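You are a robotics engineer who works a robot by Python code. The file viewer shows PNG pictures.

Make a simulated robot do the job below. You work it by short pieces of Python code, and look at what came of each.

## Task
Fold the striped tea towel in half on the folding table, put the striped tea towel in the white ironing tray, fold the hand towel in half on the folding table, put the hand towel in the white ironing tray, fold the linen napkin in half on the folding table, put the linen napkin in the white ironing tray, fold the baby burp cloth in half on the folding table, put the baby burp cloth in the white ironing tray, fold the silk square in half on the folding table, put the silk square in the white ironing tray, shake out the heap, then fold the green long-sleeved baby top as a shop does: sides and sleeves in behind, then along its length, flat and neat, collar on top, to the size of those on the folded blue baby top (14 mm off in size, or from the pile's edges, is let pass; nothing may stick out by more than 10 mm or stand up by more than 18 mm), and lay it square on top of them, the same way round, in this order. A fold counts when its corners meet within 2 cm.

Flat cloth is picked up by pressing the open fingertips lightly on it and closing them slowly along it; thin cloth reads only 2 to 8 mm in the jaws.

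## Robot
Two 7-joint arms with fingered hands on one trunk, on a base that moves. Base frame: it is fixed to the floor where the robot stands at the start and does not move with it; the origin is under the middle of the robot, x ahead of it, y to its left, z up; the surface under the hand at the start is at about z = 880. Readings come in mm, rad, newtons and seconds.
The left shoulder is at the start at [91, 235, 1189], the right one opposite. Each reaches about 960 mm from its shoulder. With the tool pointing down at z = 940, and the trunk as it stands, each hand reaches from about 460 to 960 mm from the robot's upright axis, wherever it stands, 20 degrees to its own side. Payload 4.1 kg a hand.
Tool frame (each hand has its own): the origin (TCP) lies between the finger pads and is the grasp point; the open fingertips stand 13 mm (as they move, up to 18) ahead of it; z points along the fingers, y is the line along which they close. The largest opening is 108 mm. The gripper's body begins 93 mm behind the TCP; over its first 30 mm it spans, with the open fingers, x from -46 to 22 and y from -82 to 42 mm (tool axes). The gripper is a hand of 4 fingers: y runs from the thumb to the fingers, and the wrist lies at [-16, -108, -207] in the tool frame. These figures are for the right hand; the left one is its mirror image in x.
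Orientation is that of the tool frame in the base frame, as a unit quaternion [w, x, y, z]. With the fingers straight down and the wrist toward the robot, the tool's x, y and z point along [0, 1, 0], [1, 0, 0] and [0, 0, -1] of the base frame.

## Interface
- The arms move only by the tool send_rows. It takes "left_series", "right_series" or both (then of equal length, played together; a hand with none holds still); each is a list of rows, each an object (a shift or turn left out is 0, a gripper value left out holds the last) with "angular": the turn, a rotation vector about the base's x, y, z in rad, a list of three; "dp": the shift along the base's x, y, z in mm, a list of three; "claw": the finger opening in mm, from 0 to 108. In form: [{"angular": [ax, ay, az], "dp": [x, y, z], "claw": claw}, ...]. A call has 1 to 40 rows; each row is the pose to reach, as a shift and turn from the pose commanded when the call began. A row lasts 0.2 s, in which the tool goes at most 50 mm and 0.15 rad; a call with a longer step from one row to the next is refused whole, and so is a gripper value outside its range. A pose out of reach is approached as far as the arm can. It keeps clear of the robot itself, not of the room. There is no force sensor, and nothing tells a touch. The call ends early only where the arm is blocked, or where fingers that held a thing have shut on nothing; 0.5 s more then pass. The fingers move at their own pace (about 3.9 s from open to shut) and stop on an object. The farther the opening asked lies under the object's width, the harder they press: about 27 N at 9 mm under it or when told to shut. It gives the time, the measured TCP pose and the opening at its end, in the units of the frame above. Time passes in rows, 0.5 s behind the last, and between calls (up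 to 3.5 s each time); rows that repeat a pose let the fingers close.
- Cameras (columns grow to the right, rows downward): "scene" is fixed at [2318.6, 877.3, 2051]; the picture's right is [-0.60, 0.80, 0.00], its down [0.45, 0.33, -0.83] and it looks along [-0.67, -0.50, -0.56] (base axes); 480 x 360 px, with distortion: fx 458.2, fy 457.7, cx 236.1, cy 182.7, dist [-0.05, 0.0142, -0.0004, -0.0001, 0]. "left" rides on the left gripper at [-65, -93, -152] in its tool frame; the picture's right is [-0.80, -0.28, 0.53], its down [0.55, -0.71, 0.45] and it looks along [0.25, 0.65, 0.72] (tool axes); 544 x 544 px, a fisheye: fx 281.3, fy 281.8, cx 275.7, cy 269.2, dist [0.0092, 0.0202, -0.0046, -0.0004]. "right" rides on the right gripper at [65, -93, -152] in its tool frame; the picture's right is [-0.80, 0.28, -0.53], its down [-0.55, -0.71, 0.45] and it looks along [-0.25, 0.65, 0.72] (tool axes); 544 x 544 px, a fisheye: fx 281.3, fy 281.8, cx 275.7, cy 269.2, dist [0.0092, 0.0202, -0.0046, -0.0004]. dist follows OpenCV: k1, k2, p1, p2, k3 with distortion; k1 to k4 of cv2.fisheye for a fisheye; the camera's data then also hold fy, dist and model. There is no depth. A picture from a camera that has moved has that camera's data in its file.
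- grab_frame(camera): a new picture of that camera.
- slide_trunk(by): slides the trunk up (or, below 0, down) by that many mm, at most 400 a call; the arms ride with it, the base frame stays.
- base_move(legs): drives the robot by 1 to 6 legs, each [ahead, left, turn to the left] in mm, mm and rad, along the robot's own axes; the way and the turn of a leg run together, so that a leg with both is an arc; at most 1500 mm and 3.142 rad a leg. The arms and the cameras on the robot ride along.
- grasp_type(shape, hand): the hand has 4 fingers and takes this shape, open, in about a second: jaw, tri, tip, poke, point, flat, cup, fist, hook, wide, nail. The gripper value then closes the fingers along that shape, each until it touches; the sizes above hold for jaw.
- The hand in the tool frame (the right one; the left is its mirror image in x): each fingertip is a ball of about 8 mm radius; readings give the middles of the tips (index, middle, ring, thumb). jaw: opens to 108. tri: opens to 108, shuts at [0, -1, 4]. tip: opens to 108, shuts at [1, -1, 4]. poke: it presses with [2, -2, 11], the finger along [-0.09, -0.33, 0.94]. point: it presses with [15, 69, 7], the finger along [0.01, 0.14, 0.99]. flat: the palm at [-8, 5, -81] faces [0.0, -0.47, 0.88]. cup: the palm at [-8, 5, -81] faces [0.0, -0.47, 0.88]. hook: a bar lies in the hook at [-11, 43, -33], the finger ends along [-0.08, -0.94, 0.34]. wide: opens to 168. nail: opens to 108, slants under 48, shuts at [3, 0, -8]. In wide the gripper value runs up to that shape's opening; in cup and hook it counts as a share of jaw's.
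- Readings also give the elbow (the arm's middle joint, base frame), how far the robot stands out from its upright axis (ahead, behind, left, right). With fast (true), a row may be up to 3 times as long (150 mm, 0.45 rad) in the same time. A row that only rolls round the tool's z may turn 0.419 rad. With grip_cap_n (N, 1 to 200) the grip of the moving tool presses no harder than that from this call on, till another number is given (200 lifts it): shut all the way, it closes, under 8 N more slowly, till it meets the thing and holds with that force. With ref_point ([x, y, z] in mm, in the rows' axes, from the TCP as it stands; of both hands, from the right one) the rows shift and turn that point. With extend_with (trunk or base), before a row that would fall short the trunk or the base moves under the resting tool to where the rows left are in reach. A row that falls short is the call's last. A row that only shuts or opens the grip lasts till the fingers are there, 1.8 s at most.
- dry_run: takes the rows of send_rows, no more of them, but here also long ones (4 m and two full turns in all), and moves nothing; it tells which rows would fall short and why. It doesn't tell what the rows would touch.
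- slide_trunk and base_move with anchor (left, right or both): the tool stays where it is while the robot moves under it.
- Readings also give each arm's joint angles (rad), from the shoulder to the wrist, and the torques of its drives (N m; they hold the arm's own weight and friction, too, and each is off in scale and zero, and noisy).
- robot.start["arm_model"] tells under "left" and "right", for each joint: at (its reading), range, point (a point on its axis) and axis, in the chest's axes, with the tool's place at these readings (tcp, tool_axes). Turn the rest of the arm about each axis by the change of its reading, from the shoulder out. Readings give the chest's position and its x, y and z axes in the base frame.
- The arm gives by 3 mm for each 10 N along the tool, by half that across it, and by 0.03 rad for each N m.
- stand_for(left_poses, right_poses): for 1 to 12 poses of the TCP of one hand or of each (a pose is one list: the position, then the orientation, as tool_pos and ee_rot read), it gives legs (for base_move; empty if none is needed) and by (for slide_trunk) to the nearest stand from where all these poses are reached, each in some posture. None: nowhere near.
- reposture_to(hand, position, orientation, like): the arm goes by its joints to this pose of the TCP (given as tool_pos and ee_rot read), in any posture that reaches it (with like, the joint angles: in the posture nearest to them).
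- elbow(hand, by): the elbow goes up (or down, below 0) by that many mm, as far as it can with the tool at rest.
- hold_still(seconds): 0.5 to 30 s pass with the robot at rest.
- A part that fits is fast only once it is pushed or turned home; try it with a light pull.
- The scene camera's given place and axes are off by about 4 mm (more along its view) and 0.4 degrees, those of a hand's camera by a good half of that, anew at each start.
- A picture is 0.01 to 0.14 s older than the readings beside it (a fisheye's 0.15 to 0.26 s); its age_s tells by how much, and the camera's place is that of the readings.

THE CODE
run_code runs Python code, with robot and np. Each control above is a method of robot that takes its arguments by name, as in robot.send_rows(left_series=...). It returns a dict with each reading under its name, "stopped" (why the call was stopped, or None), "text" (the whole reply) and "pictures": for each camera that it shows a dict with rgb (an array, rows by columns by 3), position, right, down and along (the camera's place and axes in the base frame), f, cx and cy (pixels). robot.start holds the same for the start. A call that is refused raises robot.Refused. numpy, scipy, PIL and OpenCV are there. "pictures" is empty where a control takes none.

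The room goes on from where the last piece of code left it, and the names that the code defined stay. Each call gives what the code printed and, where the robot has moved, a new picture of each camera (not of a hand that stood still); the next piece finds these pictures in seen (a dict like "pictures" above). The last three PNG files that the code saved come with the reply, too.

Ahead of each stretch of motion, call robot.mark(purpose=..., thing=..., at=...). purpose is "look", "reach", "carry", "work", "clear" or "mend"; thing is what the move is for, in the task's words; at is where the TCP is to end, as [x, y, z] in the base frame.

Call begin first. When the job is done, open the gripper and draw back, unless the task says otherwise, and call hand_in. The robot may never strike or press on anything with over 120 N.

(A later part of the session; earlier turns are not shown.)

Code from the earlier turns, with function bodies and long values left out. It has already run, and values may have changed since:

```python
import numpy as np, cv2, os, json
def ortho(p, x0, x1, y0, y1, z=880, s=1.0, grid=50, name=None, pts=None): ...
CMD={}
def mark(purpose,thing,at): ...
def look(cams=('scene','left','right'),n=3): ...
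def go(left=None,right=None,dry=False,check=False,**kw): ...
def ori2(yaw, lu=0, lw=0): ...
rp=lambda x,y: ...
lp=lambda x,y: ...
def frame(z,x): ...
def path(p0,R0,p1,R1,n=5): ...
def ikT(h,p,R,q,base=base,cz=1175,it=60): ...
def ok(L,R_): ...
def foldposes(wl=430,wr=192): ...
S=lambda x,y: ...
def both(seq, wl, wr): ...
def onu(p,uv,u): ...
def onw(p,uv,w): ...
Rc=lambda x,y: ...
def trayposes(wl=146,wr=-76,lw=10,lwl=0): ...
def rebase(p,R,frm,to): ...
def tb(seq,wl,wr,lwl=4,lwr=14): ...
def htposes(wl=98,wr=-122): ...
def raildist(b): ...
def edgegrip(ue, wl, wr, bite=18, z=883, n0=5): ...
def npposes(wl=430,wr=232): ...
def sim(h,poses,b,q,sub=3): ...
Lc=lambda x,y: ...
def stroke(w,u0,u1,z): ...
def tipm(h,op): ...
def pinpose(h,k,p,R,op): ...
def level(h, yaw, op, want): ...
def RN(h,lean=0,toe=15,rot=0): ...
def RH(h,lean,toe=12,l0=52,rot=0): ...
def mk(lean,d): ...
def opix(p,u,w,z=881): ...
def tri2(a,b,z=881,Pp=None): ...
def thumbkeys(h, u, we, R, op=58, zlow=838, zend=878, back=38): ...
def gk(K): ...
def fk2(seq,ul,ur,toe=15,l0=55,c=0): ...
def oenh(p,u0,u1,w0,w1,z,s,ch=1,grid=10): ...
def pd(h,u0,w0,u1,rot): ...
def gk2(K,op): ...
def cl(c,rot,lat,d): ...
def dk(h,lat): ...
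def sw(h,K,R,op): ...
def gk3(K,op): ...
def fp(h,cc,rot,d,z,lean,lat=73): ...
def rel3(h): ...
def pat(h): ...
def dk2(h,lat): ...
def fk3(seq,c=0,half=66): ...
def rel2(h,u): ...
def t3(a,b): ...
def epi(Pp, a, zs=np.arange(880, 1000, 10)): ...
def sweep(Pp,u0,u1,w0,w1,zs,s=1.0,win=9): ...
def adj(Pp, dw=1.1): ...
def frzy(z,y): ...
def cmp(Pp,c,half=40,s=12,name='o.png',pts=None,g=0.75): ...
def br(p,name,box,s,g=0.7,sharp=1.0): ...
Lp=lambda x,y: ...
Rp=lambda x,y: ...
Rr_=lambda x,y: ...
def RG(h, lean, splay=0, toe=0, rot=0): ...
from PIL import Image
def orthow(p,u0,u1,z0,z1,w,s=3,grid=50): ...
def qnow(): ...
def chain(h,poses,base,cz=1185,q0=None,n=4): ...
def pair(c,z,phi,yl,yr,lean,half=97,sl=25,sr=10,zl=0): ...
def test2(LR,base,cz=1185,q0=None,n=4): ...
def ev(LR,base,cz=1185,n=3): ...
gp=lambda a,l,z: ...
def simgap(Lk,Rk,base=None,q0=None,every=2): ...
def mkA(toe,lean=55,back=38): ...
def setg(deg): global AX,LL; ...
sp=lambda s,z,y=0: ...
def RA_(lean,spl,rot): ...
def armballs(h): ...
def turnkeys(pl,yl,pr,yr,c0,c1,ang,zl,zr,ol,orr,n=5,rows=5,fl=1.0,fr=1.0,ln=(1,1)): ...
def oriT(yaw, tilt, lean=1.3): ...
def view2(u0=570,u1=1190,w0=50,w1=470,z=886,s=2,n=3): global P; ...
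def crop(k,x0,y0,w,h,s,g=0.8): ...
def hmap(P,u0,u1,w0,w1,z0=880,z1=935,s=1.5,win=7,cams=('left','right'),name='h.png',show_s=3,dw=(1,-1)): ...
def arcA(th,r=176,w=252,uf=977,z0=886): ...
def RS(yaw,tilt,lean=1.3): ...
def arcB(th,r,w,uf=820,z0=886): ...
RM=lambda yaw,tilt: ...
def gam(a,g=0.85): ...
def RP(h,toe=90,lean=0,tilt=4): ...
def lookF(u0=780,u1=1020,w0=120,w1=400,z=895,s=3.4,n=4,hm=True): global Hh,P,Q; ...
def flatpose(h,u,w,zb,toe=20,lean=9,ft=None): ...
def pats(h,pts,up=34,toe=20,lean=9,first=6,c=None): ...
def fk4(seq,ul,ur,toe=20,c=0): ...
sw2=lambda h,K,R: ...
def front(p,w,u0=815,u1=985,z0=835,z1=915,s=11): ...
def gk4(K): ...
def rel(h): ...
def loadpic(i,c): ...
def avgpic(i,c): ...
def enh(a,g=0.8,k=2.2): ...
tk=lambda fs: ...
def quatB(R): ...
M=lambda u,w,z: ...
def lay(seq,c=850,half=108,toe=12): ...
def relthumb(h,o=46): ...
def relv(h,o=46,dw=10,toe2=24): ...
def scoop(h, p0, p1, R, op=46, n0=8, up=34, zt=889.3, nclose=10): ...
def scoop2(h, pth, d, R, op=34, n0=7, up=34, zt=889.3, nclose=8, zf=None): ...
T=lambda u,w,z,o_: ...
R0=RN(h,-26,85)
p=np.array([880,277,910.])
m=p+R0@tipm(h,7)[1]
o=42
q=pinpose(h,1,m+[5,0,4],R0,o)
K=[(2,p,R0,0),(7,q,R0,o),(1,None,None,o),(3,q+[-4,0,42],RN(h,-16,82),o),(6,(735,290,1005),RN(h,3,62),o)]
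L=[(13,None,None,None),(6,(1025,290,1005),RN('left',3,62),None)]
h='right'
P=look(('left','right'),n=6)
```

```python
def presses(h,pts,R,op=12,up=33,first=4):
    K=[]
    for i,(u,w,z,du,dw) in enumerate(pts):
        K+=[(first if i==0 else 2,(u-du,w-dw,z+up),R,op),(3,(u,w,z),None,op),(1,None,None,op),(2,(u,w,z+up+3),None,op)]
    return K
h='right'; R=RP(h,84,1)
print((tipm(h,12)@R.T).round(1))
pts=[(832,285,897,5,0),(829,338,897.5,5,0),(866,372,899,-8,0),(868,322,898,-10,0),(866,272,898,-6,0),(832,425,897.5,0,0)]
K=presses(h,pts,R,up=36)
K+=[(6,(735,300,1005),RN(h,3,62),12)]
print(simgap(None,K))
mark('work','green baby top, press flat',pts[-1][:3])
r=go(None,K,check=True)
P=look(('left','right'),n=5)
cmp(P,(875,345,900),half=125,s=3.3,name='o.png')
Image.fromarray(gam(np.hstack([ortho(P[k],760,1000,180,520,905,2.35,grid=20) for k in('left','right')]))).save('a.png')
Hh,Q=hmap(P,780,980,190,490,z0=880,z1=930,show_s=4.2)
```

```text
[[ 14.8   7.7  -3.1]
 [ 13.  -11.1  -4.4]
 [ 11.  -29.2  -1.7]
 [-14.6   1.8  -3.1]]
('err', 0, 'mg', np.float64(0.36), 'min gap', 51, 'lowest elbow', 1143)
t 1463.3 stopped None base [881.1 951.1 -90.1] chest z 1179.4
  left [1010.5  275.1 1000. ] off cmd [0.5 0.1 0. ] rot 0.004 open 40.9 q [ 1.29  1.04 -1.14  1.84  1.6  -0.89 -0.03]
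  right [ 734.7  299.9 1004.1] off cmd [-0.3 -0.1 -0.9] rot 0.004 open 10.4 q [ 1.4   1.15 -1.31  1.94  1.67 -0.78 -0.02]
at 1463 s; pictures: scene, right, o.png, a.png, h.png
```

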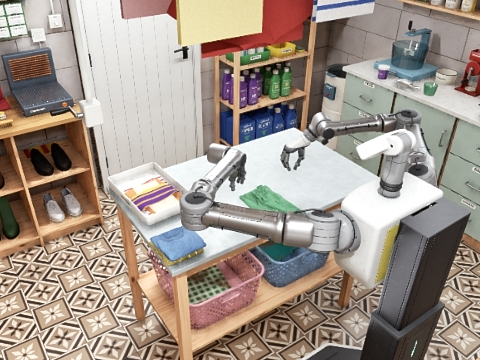

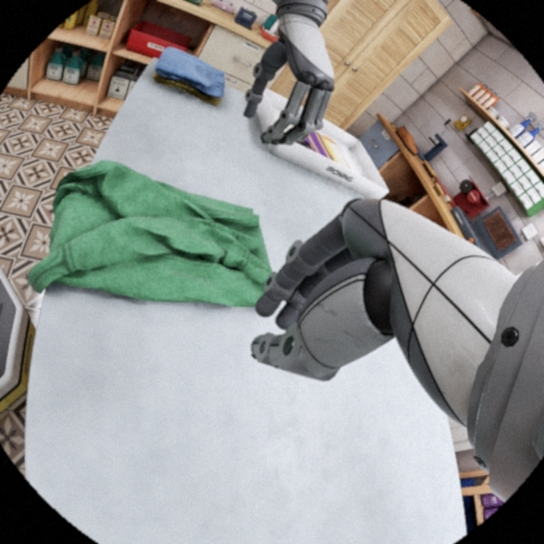

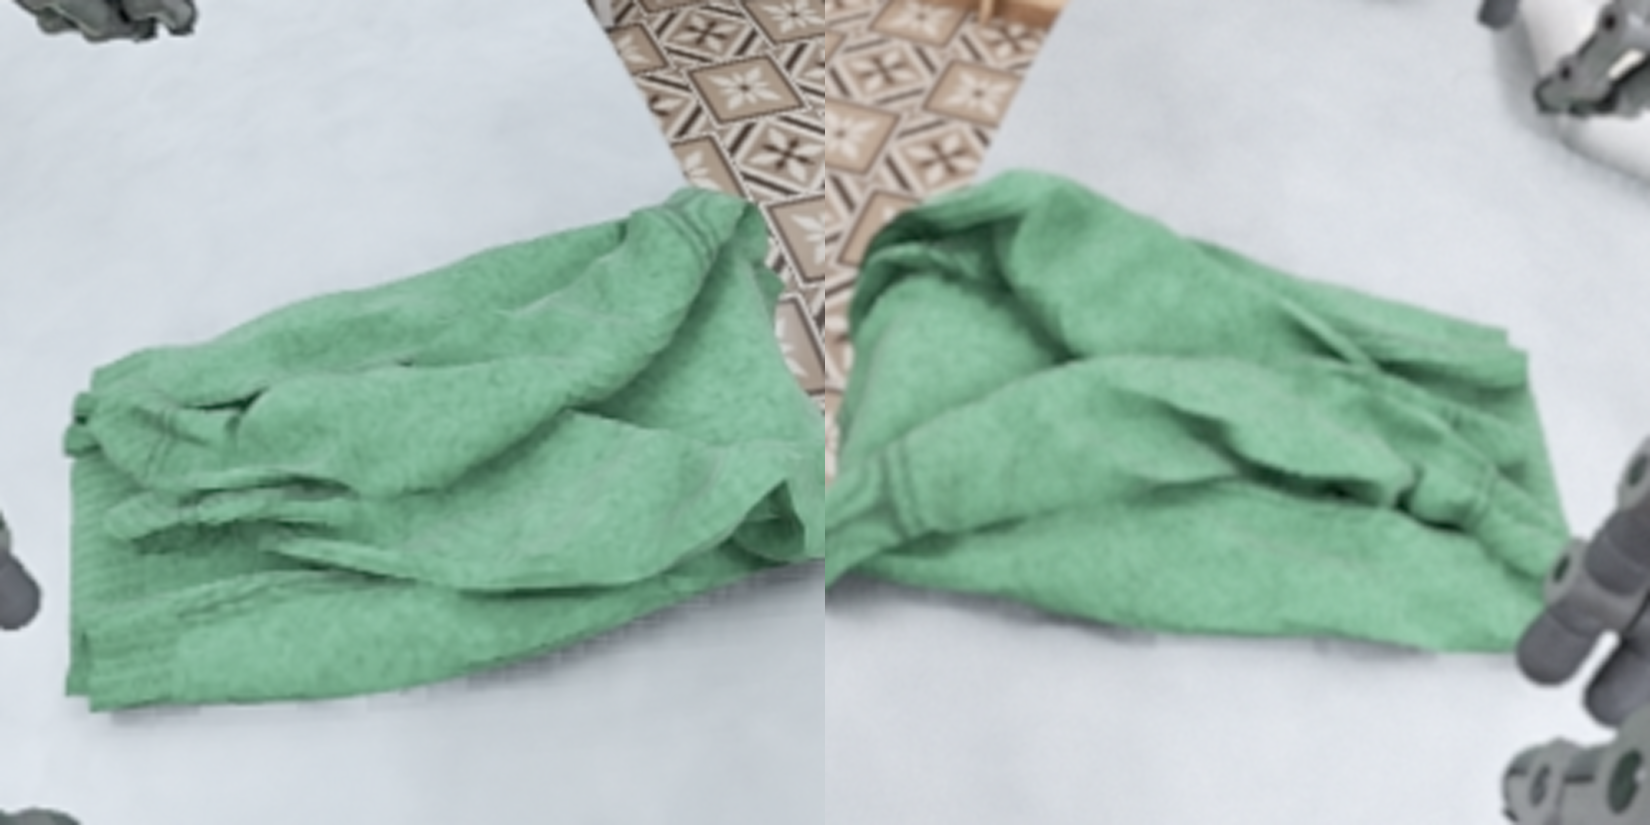

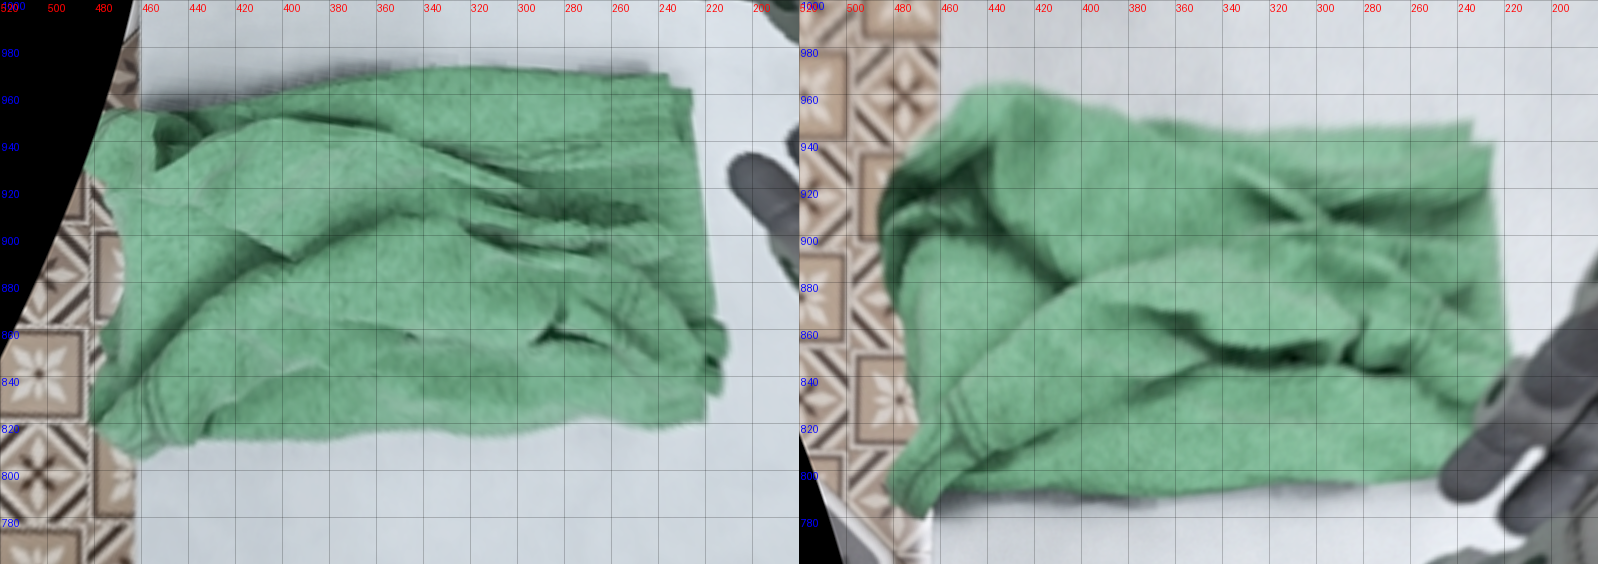

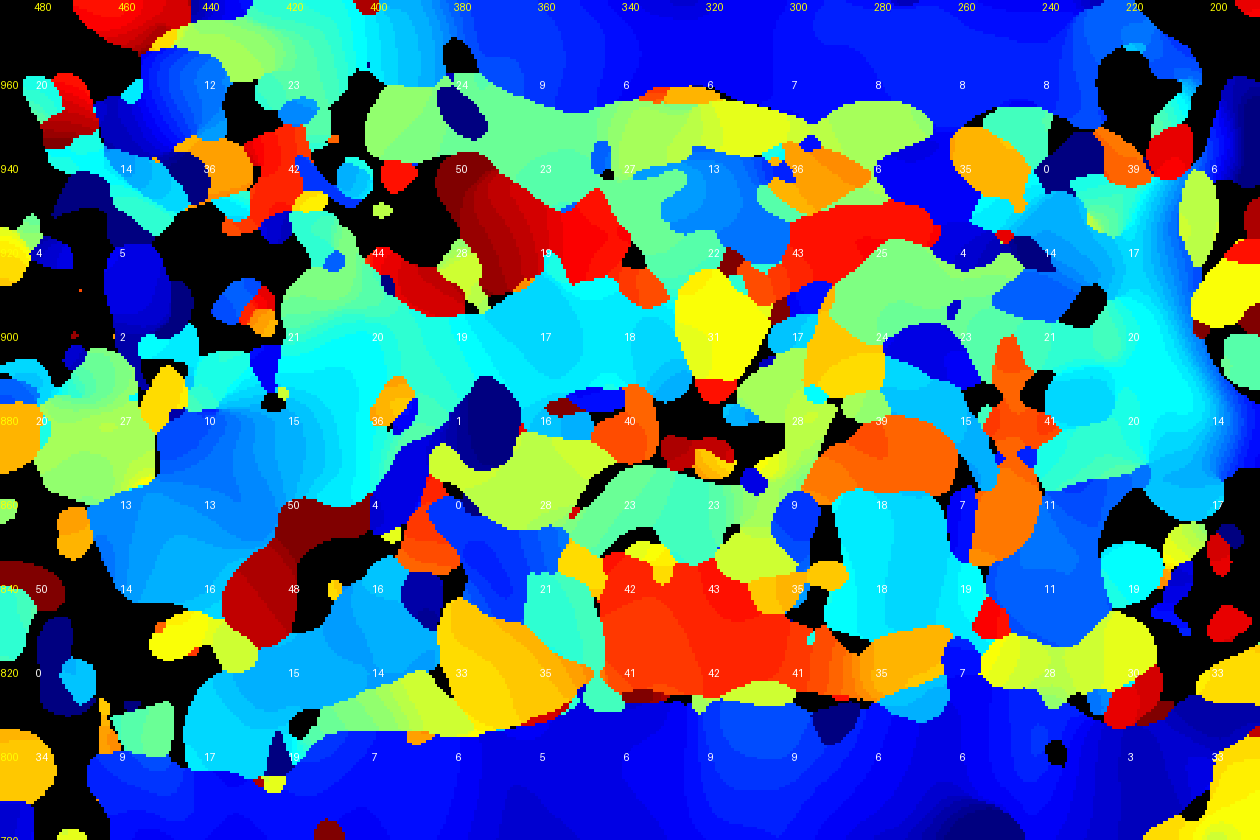

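```python
def outline(P,ws=(225,250,280,310,340,370,400,430,455),z=888,lo=740,hi=1010):
    # outer side lines, each from the camera on its own side
    out=[]
    for k in('right','left'):
        im=ortho(P[k],lo,hi,ws[0]-5,ws[-1]+5,z,2,grid=0).astype(float); g=(im[...,1]-(im[...,0]+im[...,2])/2)/(im.mean(2)+20)
        row=[]
        for w in ws:
            j=int((ws[-1]+5-w)*2); c=g[:,max(j-4,0):j+5].mean(1); i=np.where(c>0.13)[0]
            row.append(np.nan if len(i)==0 else hi-(i[-1]+1)/2 if k=='right' else hi-i[0]/2)
        out.append(row)
    out=np.array(out); print('w   ',np.array(ws)); print('-u  ',out[0].round()); print('+u  ',out[1].round()); print('wide',(out[1]-out[0]).round()); return out
O0=outline(P)
h='left'; o=40
def sroll(h,ue,w,s,first=5,toe=85,ztop=901,inw=24):
    # the thumb goes under a side fold at ue, lifts it, rolls it inward (s=+1: toward +u) and presses it
    Ra,Rb,Rc=RN(h,30,toe),RN(h,22,toe),RN(h,14,toe); T=lambda d,z,R: pinpose(h,3,(ue+s*d,w,z),R,o)
    return [(first,T(-16,912,Ra),Ra,o),(2,T(-13,889.3,Ra),Ra,o),(3,T(6,889.5,Ra),Ra,o),(3,T(inw-6,902,Rb),Rb,o),(2,T(inw+2,911,Rb),Rb,o),(2,T(inw+5,ztop,Rc),Rc,o),(2,T(inw+2,930,Rb),Rb,o)]
K=sroll(h,962,345,-1,first=6)
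K+=[(5,(1020,290,1000),RN(h,3,62),o)]
print(simgap(K,None))
mark('work','green baby top, side fold',K[5][1])
r=go(K,None,check=True)
P=look(('left','right'),n=4); O1=outline(P)
cmp(P,(900,345,900),half=125,s=3.3,name='o.png')
```

```text
w    [225 250 280 310 340 370 400 430 455]
-u   [820. 804. 802. 802. 798. 796. 797. 798. 798.]
+u   [958. 961. 964. 965. 964. 960. 954. 948. 944.]
wide [138. 158. 161. 163. 166. 164. 158. 150. 146.]
('err', 0, 'mg', np.float64(0.58), 'min gap', 112, 'lowest elbow', 1054)
t 1468.8 stopped None base [881.1 951.1 -90.1] chest z 1179.5
  left [1020.6  289.8 1000.8] off cmd [ 0.6 -0.2  0.8] rot 0.005 open 39.8 q [ 1.29  1.09 -1.16  1.91  1.6  -0.87 -0.  ]
  right [ 734.9  300.1 1003.9] off cmd [-0.1  0.1 -1.1] rot 0.004 open 10.4 q [ 1.4   1.15 -1.31  1.94  1.67 -0.77 -0.02]
w    [225 250 280 310 340 370 400 430 455]
-u   [821. 805. 804. 803. 799. 796. 797. 798. 798.]
+u   [958. 962. 962. 960. 954. 956. 952. 948. 945.]
wide [137. 156. 158. 157. 155. 160. 155. 150. 148.]
at 1469 s; pictures: scene, left, o.png
```

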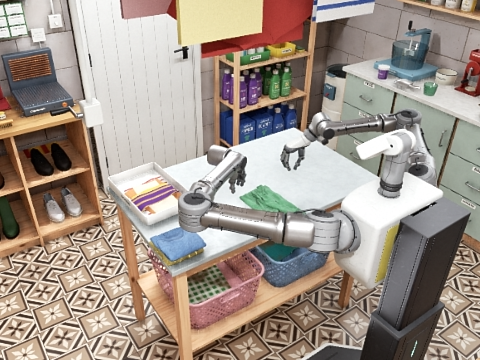

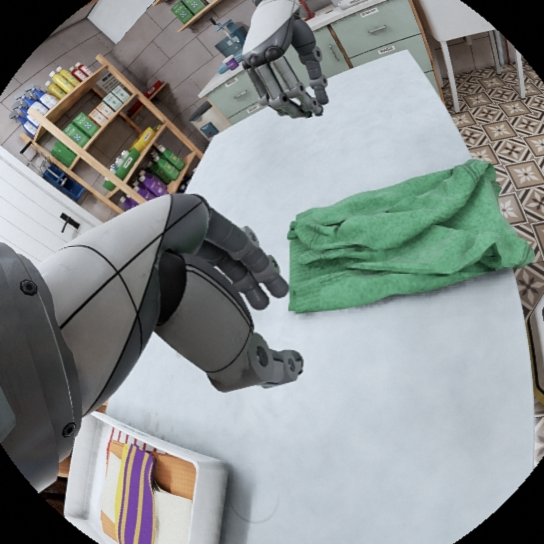

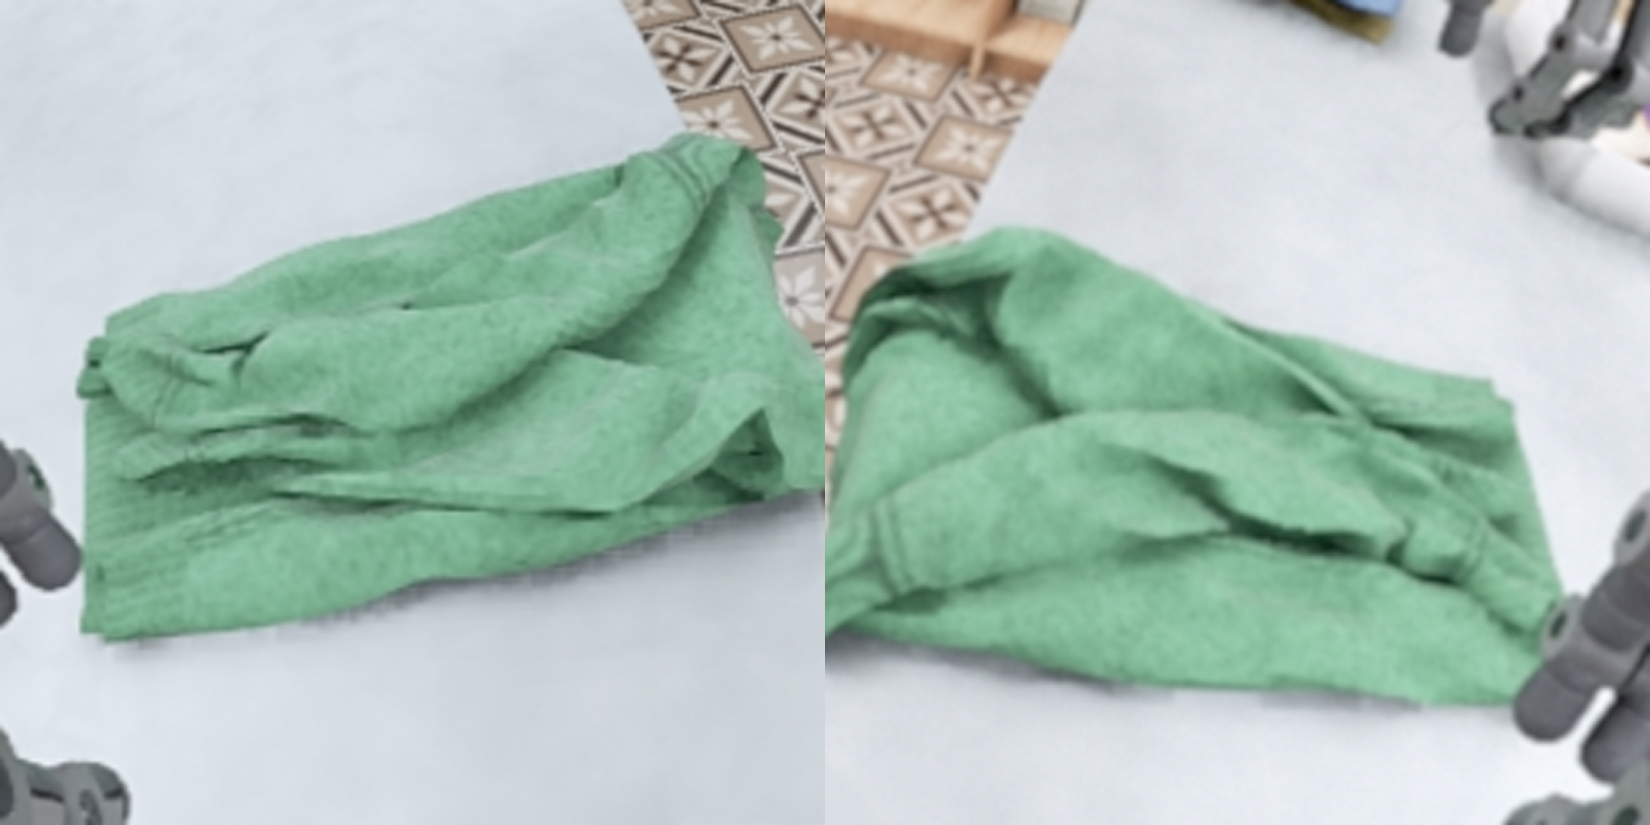

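```python
h='left'
K=sroll(h,961,255,-1,first=6,inw=20,ztop=899.5)+sroll(h,961,298,-1,first=3,inw=23,ztop=900)+sroll(h,954,385,-1,first=4,inw=21,ztop=902)
Rp=RP(h,84,1)
K+=[(4,(932,440,948),Rp,14),(3,(925,440,900),None,14),(1,None,None,14),(3,(925,440,945),None,14),(6,(1020,290,1000),RN(h,3,62),14)]
print(simgap(K,None))
mark('work','green baby top, side fold',(925,440,900))
r=go(K,None,check=True)
h='right'
K=sroll(h,797,368,1,first=6,inw=21,ztop=901)+[(5,(735,285,1005),RN(h,3,62),14)]
print(simgap(None,K))
mark('work','green baby top, second side fold',K[5][1])
if r: r=go(None,K,check=True)
P=look(('left','right'),n=4); O1=outline(P)
cmp(P,(880,345,900),half=125,s=3.3,name='o.png')
Image.fromarray(gam(np.hstack([ortho(P[k],760,1000,180,520,903,2.35,grid=20) for k in('left','right')]))).save('a.png')
```

```text
('err', 0, 'mg', np.float64(0.32), 'min gap', 101, 'lowest elbow', 1019)
t 1484.3 stopped None base [881.1 951.1 -90.1] chest z 1180.7
  left [1020.9  290.4 1000. ] off cmd [0.9 0.4 0. ] rot 0.008 open 12.1 q [ 1.35  1.11 -1.24  1.9   1.64 -0.82 -0.02]
  right [ 735.   300.1 1004.3] off cmd [ 0.   0.1 -0.7] rot 0.004 open 10.4 q [ 1.4   1.15 -1.31  1.94  1.66 -0.77 -0.02]
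('err', 0, 'mg', np.float64(0.51), 'min gap', 123, 'lowest elbow', 1071)
t 1490.2 stopped None base [881.1 951.1 -90.1] chest z 1178.2
  left [1020.6  290.3 1000.1] off cmd [0.6 0.3 0.1] rot 0.009 open 12.1 q [ 1.35  1.11 -1.24  1.9   1.64 -0.82 -0.02]
  right [ 734.9  285.1 1004.8] off cmd [-0.1  0.1 -0.2] rot 0.002 open 17.5 q [ 1.45  1.13 -1.36  1.88  1.71 -0.75 -0.06]
w    [225 250 280 310 340 370 400 430 455]
-u   [806. 804. 802. 803. 800. 800. 798. 798. 796.]
+u   [954. 960. 962. 962. 960. 956. 952. 948. 952.]
wide [148. 155. 160. 159. 159. 155. 153. 150. 156.]
at 1490 s; pictures: scene, right, left, o.png, a.png
```

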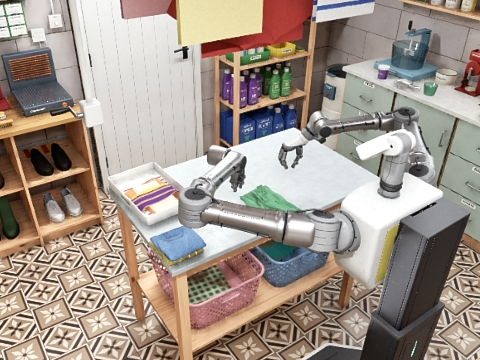

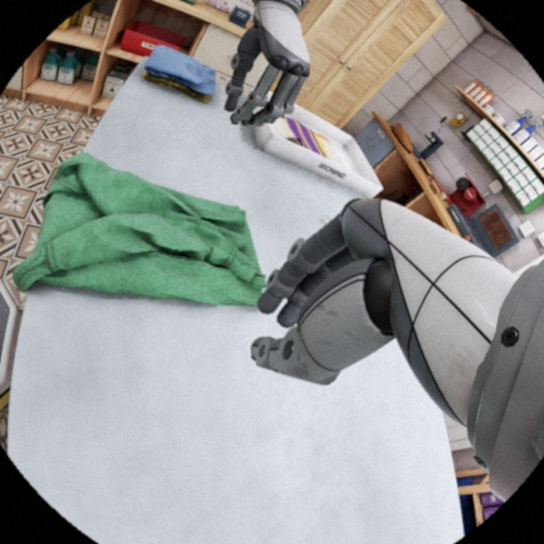

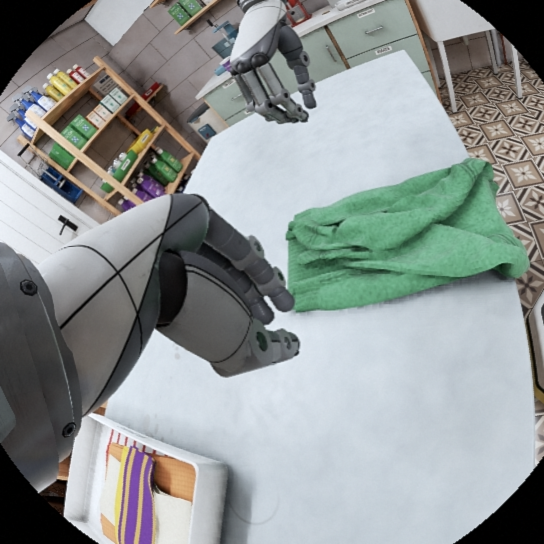

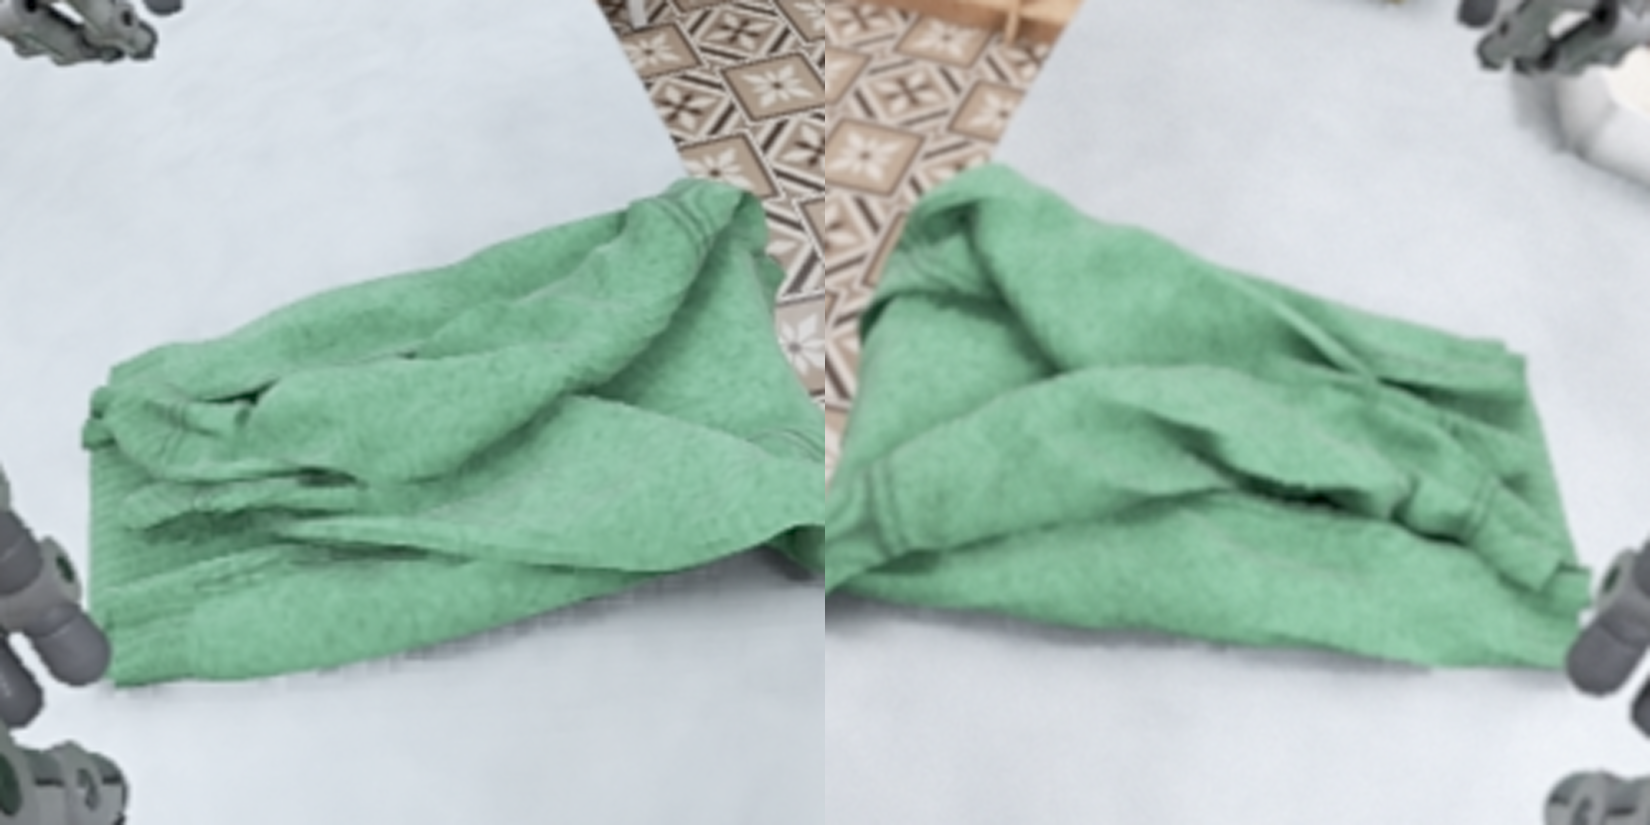

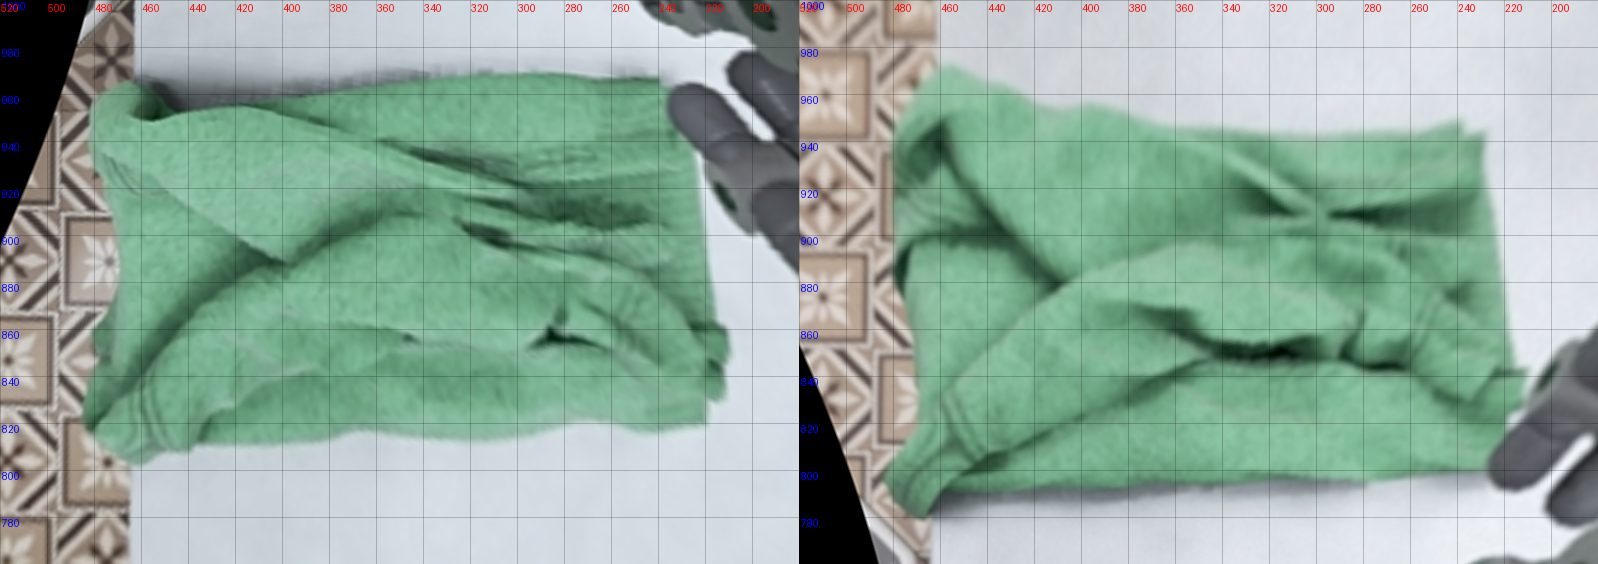

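```python
h='right'
mark('reach','green baby top, side flap',(912,262,956))
L=[(6,(1085,300,1010),RN('left',8,58),14)]; K=[(7,(908,258,956),RN(h,22,85),34)]
print(simgap(L,K))
r=go(L,K,check=True)
P=look(('left','right'),n=5)
cmp(P,(918,275,900),half=50,s=8.2,name='o.png',pts=[(918,272,897),(912,272,888),(905,272,902),(935,272,899),(918,245,897),(918,295,897)])
```

```text
('err', 0, 'mg', np.float64(0.55), 'min gap', 113, 'lowest elbow', 1125)
t 1492.1 stopped None base [881.1 951.1 -90.1] chest z 1179.8
  left [1085.6  300.1 1009.7] off cmd [ 0.6  0.1 -0.3] rot 0.002 open 12.1 q [ 1.26  1.28 -1.18  1.98  1.68 -0.73 -0.08]
  right [909.1 258.5 955.1] off cmd [ 1.1  0.5 -0.9] rot 0.002 open 33.4 q [ 1.25  0.71 -1.1   1.5   2.03 -0.75 -0.75]
at 1492 s; pictures: scene, right, left, o.png
```

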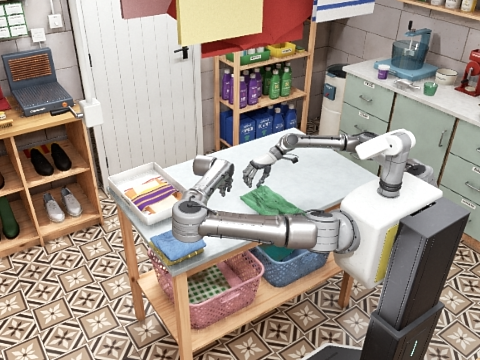

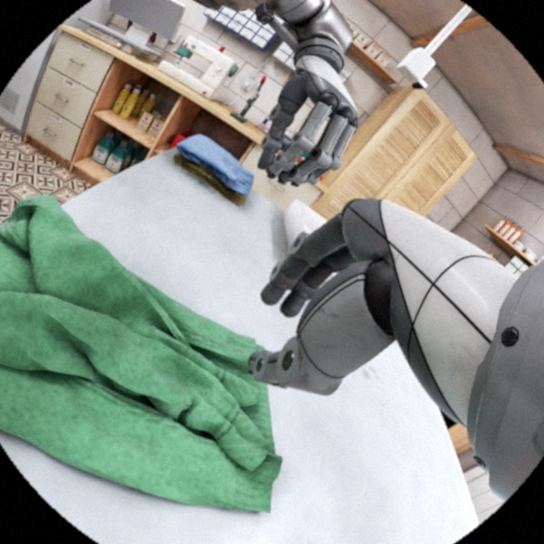

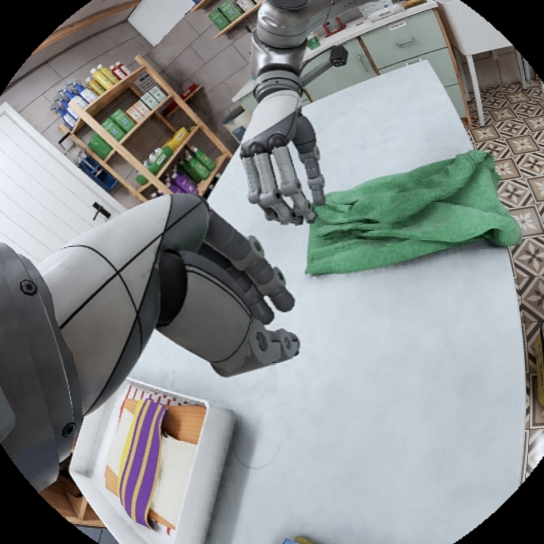

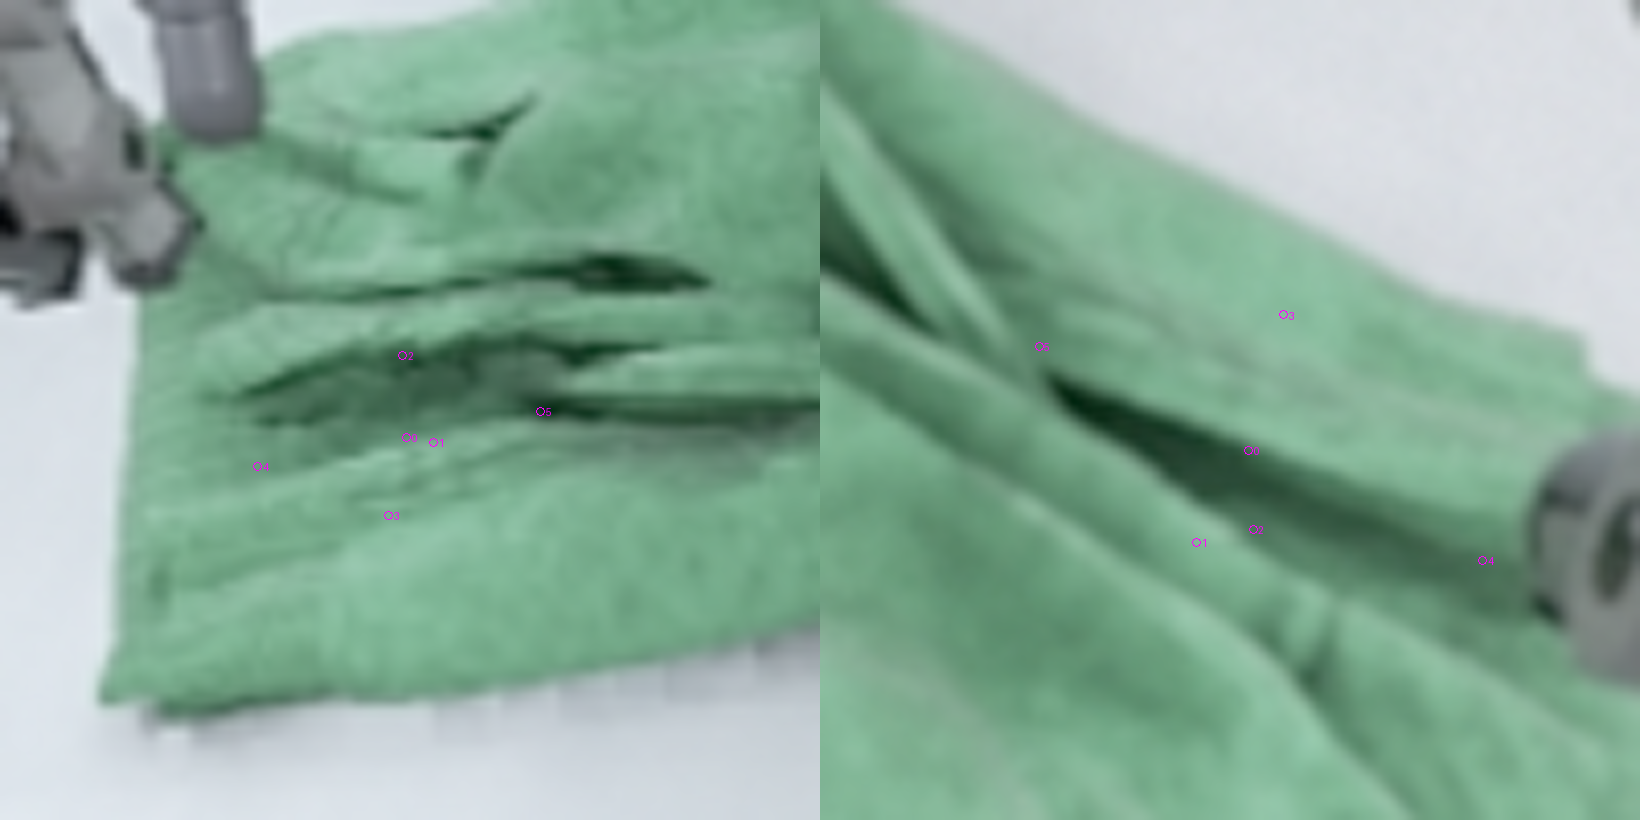

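```python
h='right'; R=RN(h,24,85); o=34
T=lambda u,w,z,o_: pinpose(h,3,(u,w,z),R,o_)
K=[(3,T(907,274,912,o),R,o),(2,T(909,275,895,o),None,o),(3,T(925,275,894.8,o-6),None,o-6),(7,T(927,275,896,0),None,0),(3,None,None,0)]
print((K[2][1]+tipm(h,28)@R.T).round(),(K[3][1]+tipm(h,4)@R.T).round())
mark('reach','green baby top, side flap',K[3][1])
r=go(None,K,check=True,grip_cap_n=10)
P=look(('left','right'),n=2); cmp(P,(930,278,900),half=50,s=8.2,name='o.png')
```

```text
[[967. 281. 912.]
 [965. 263. 912.]
 [962. 245. 915.]
 [925. 275. 895.]] [[945. 281. 903.]
 [944. 262. 903.]
 [941. 245. 906.]
 [925. 275. 895.]]
t 1497.4 stopped None base [881.1 951.1 -90.1] chest z 1178.7
  left [1086.2  300.5 1009.9] off cmd [ 1.2  0.5 -0.1] rot 0.002 open 12.1 q [ 1.26  1.28 -1.18  1.98  1.69 -0.73 -0.08]
  right [934.  273.6 902.5] off cmd [0.1 0.2 0.1] rot 0.003 open 1.0 q [ 1.18  0.65 -1.13  1.51  1.98 -0.66 -0.78]
at 1497 s; pictures: scene, right, o.png
```

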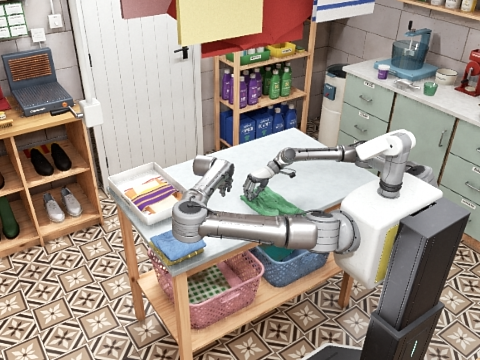

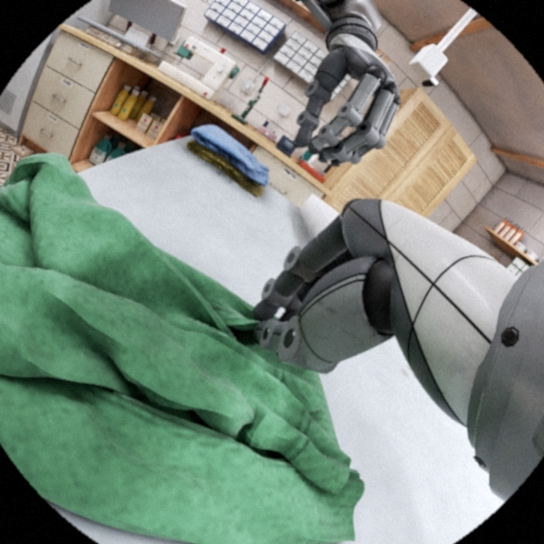

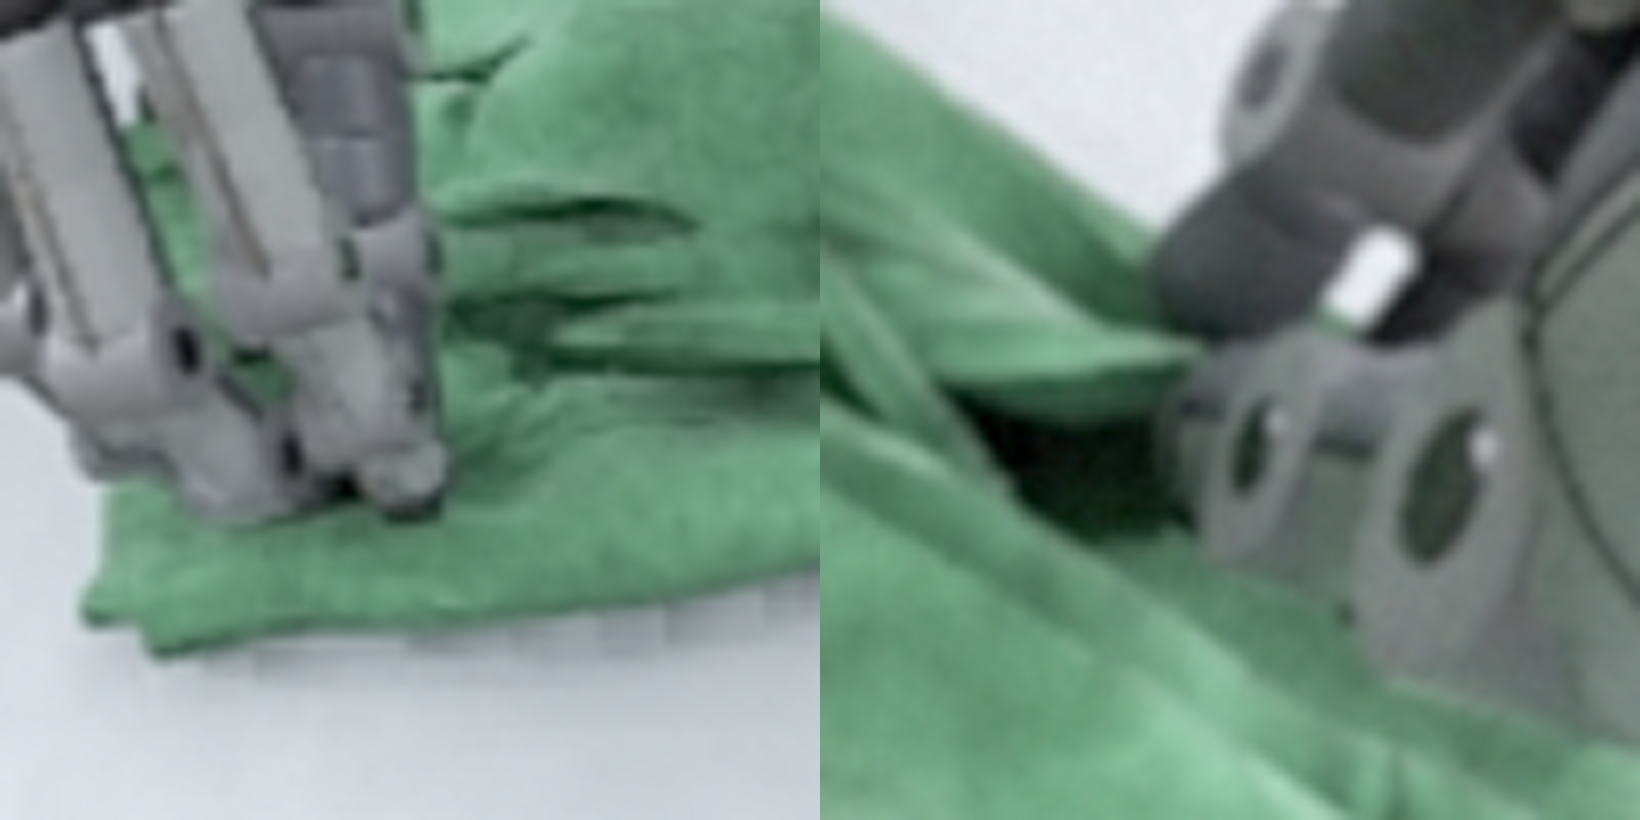

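```python
mark('work','green baby top, side fold',(900,271,912))
r=go(None,[(3,(918,272,911),None,0),(3,(900,271,912),None,0)],check=True)
P=look(('left','right'),n=3); O1=outline(P); cmp(P,(915,290,900),half=70,s=5.8,name='o.png')
```

```text
t 1499.1 stopped None base [881.1 951.1 -90.1] chest z 1180.2
  left [1086.1  300.5 1009.8] off cmd [ 1.1  0.5 -0.2] rot 0.002 open 12.1 q [ 1.25  1.28 -1.18  1.98  1.68 -0.72 -0.08]
  right [899.8 271.4 912.1] off cmd [-0.2  0.4  0.1] rot 0.003 open 0.0 q [ 1.16  0.72 -1.09  1.53  2.03 -0.7  -0.83]
w    [225 250 280 310 340 370 400 430 455]
-u   [806. 804. 802. 802. 801. 800. 813. 849. 874.]
+u   [942. 944. 946. 948. 951. 950. 948. 946. 954.]
wide [136. 140. 144. 145. 150. 150. 136.  97.  80.]
at 1499 s; pictures: scene, right, o.png
```

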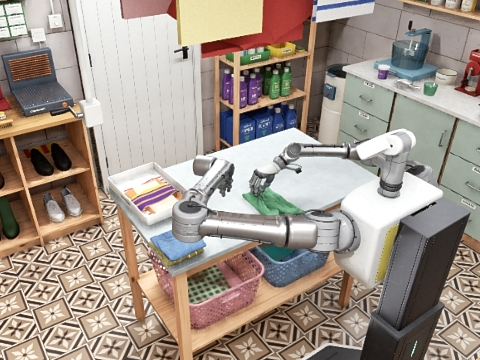

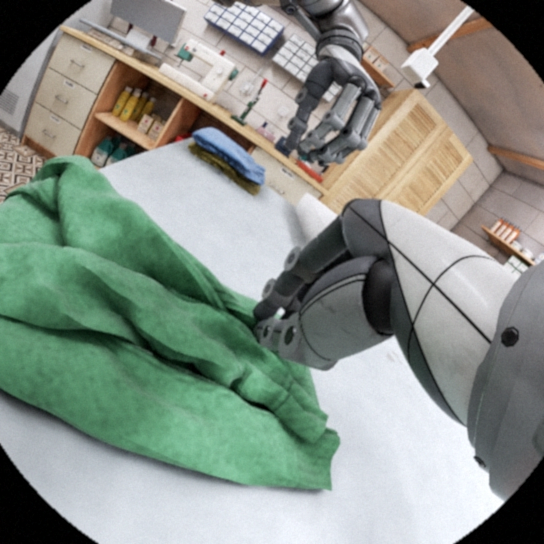

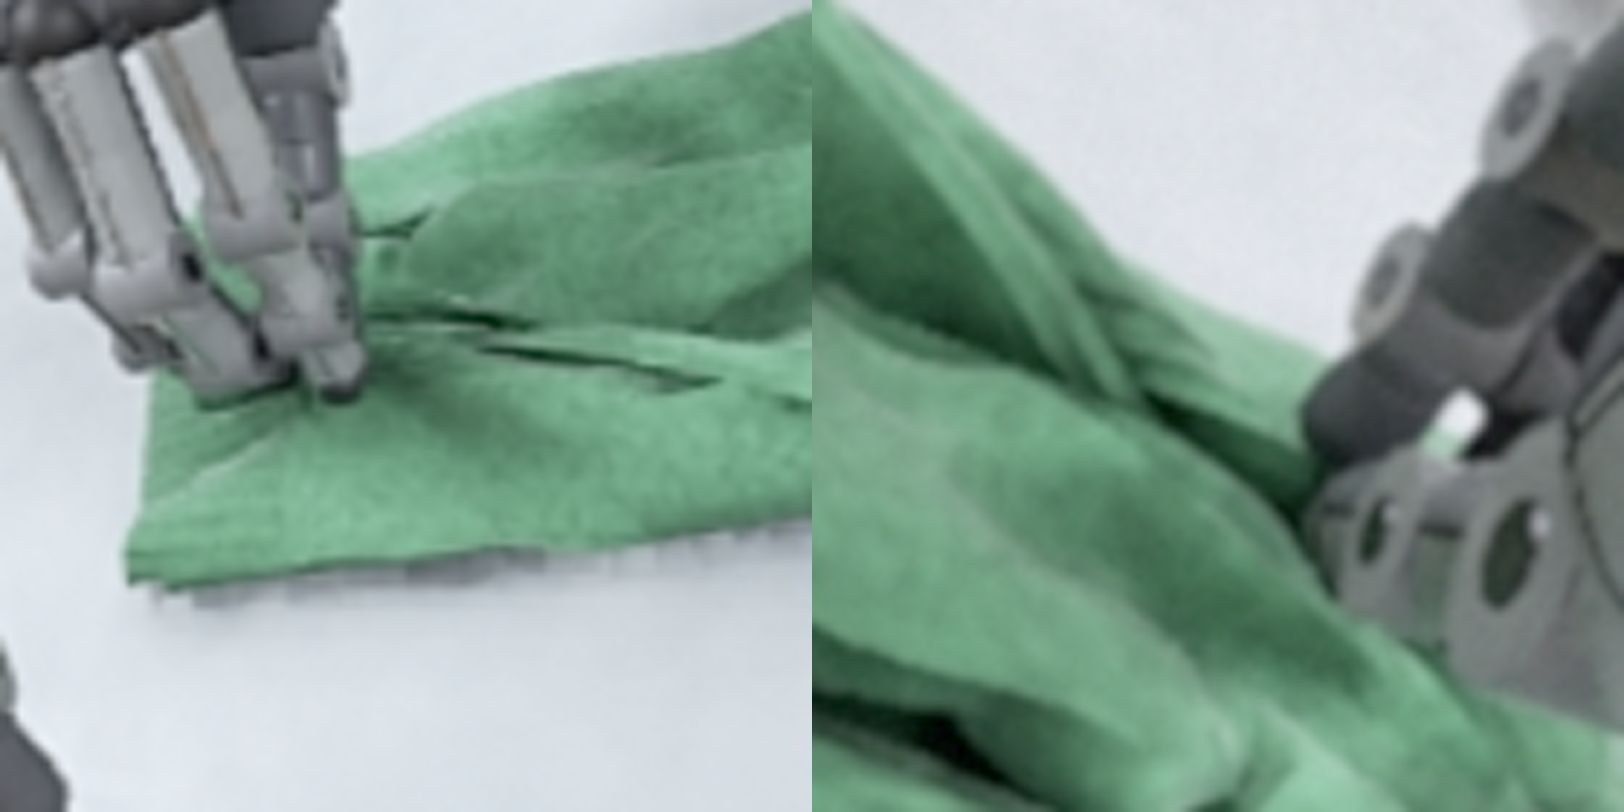

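```python
h='right'; p,R0=CMD[h]; t=p+R0@tipm(h,0)[3]; o=30
q=pinpose(h,3,t+[-7,0,5],R0,o); Rp=RP(h,85,-8)
F=lambda u,w,z: pinpose(h,1,(u,w,z),Rp,o)
K=[(5,q,R0,o),(1,None,None,o),(4,F(932,258,922),Rp,o),(3,F(931,258,893),None,o),(1,None,None,o),(2,F(931,262,928),None,o),(2,F(936,318,932),None,o),(3,F(935,318,894.5),None,o),(1,None,None,o),(2,F(935,318,935),None,o),(7,(735,300,1005),RN(h,3,62),o)]
L=[(24,None,None,None),(7,(1020,330,1000),RN('left',3,62),30)]
print(simgap(L,K))
mark('work','green baby top, press flat',F(935,318,894.5))
r=go(L,K,check=True)
P=look(('left','right'),n=4); O1=outline(P)
cmp(P,(880,365,900),half=125,s=3.3,name='o.png')
Image.fromarray(gam(np.hstack([ortho(P[k],760,1000,180,520,903,2.35,grid=20) for k in('left','right')]))).save('a.png')
```

```text
('err', 0, 'mg', np.float64(0.47), 'min gap', 76, 'lowest elbow', 1095)
t 1506.0 stopped None base [881.1 951.1 -90.1] chest z 1178.8
  left [1020.9  330.   999.9] off cmd [ 0.9 -0.  -0.1] rot 0.004 open 28.0 q [ 1.32  1.18 -1.24  2.06  1.56 -0.8   0.1 ]
  right [ 735.   299.7 1005.5] off cmd [-0.  -0.3  0.5] rot 0.001 open 29.4 q [ 1.48  1.17 -1.42  1.94  1.7  -0.71 -0.02]
w    [225 250 280 310 340 370 400 430 455]
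-u   [808. 805. 802. 803. 801. 801. 798. 798. 798.]
+u   [940. 952. 954. 957. 958. 956. 952. 949. 954.]
wide [132. 147. 152. 154. 157. 155. 154. 152. 156.]
at 1506 s; pictures: scene, right, left, o.png, a.png
```

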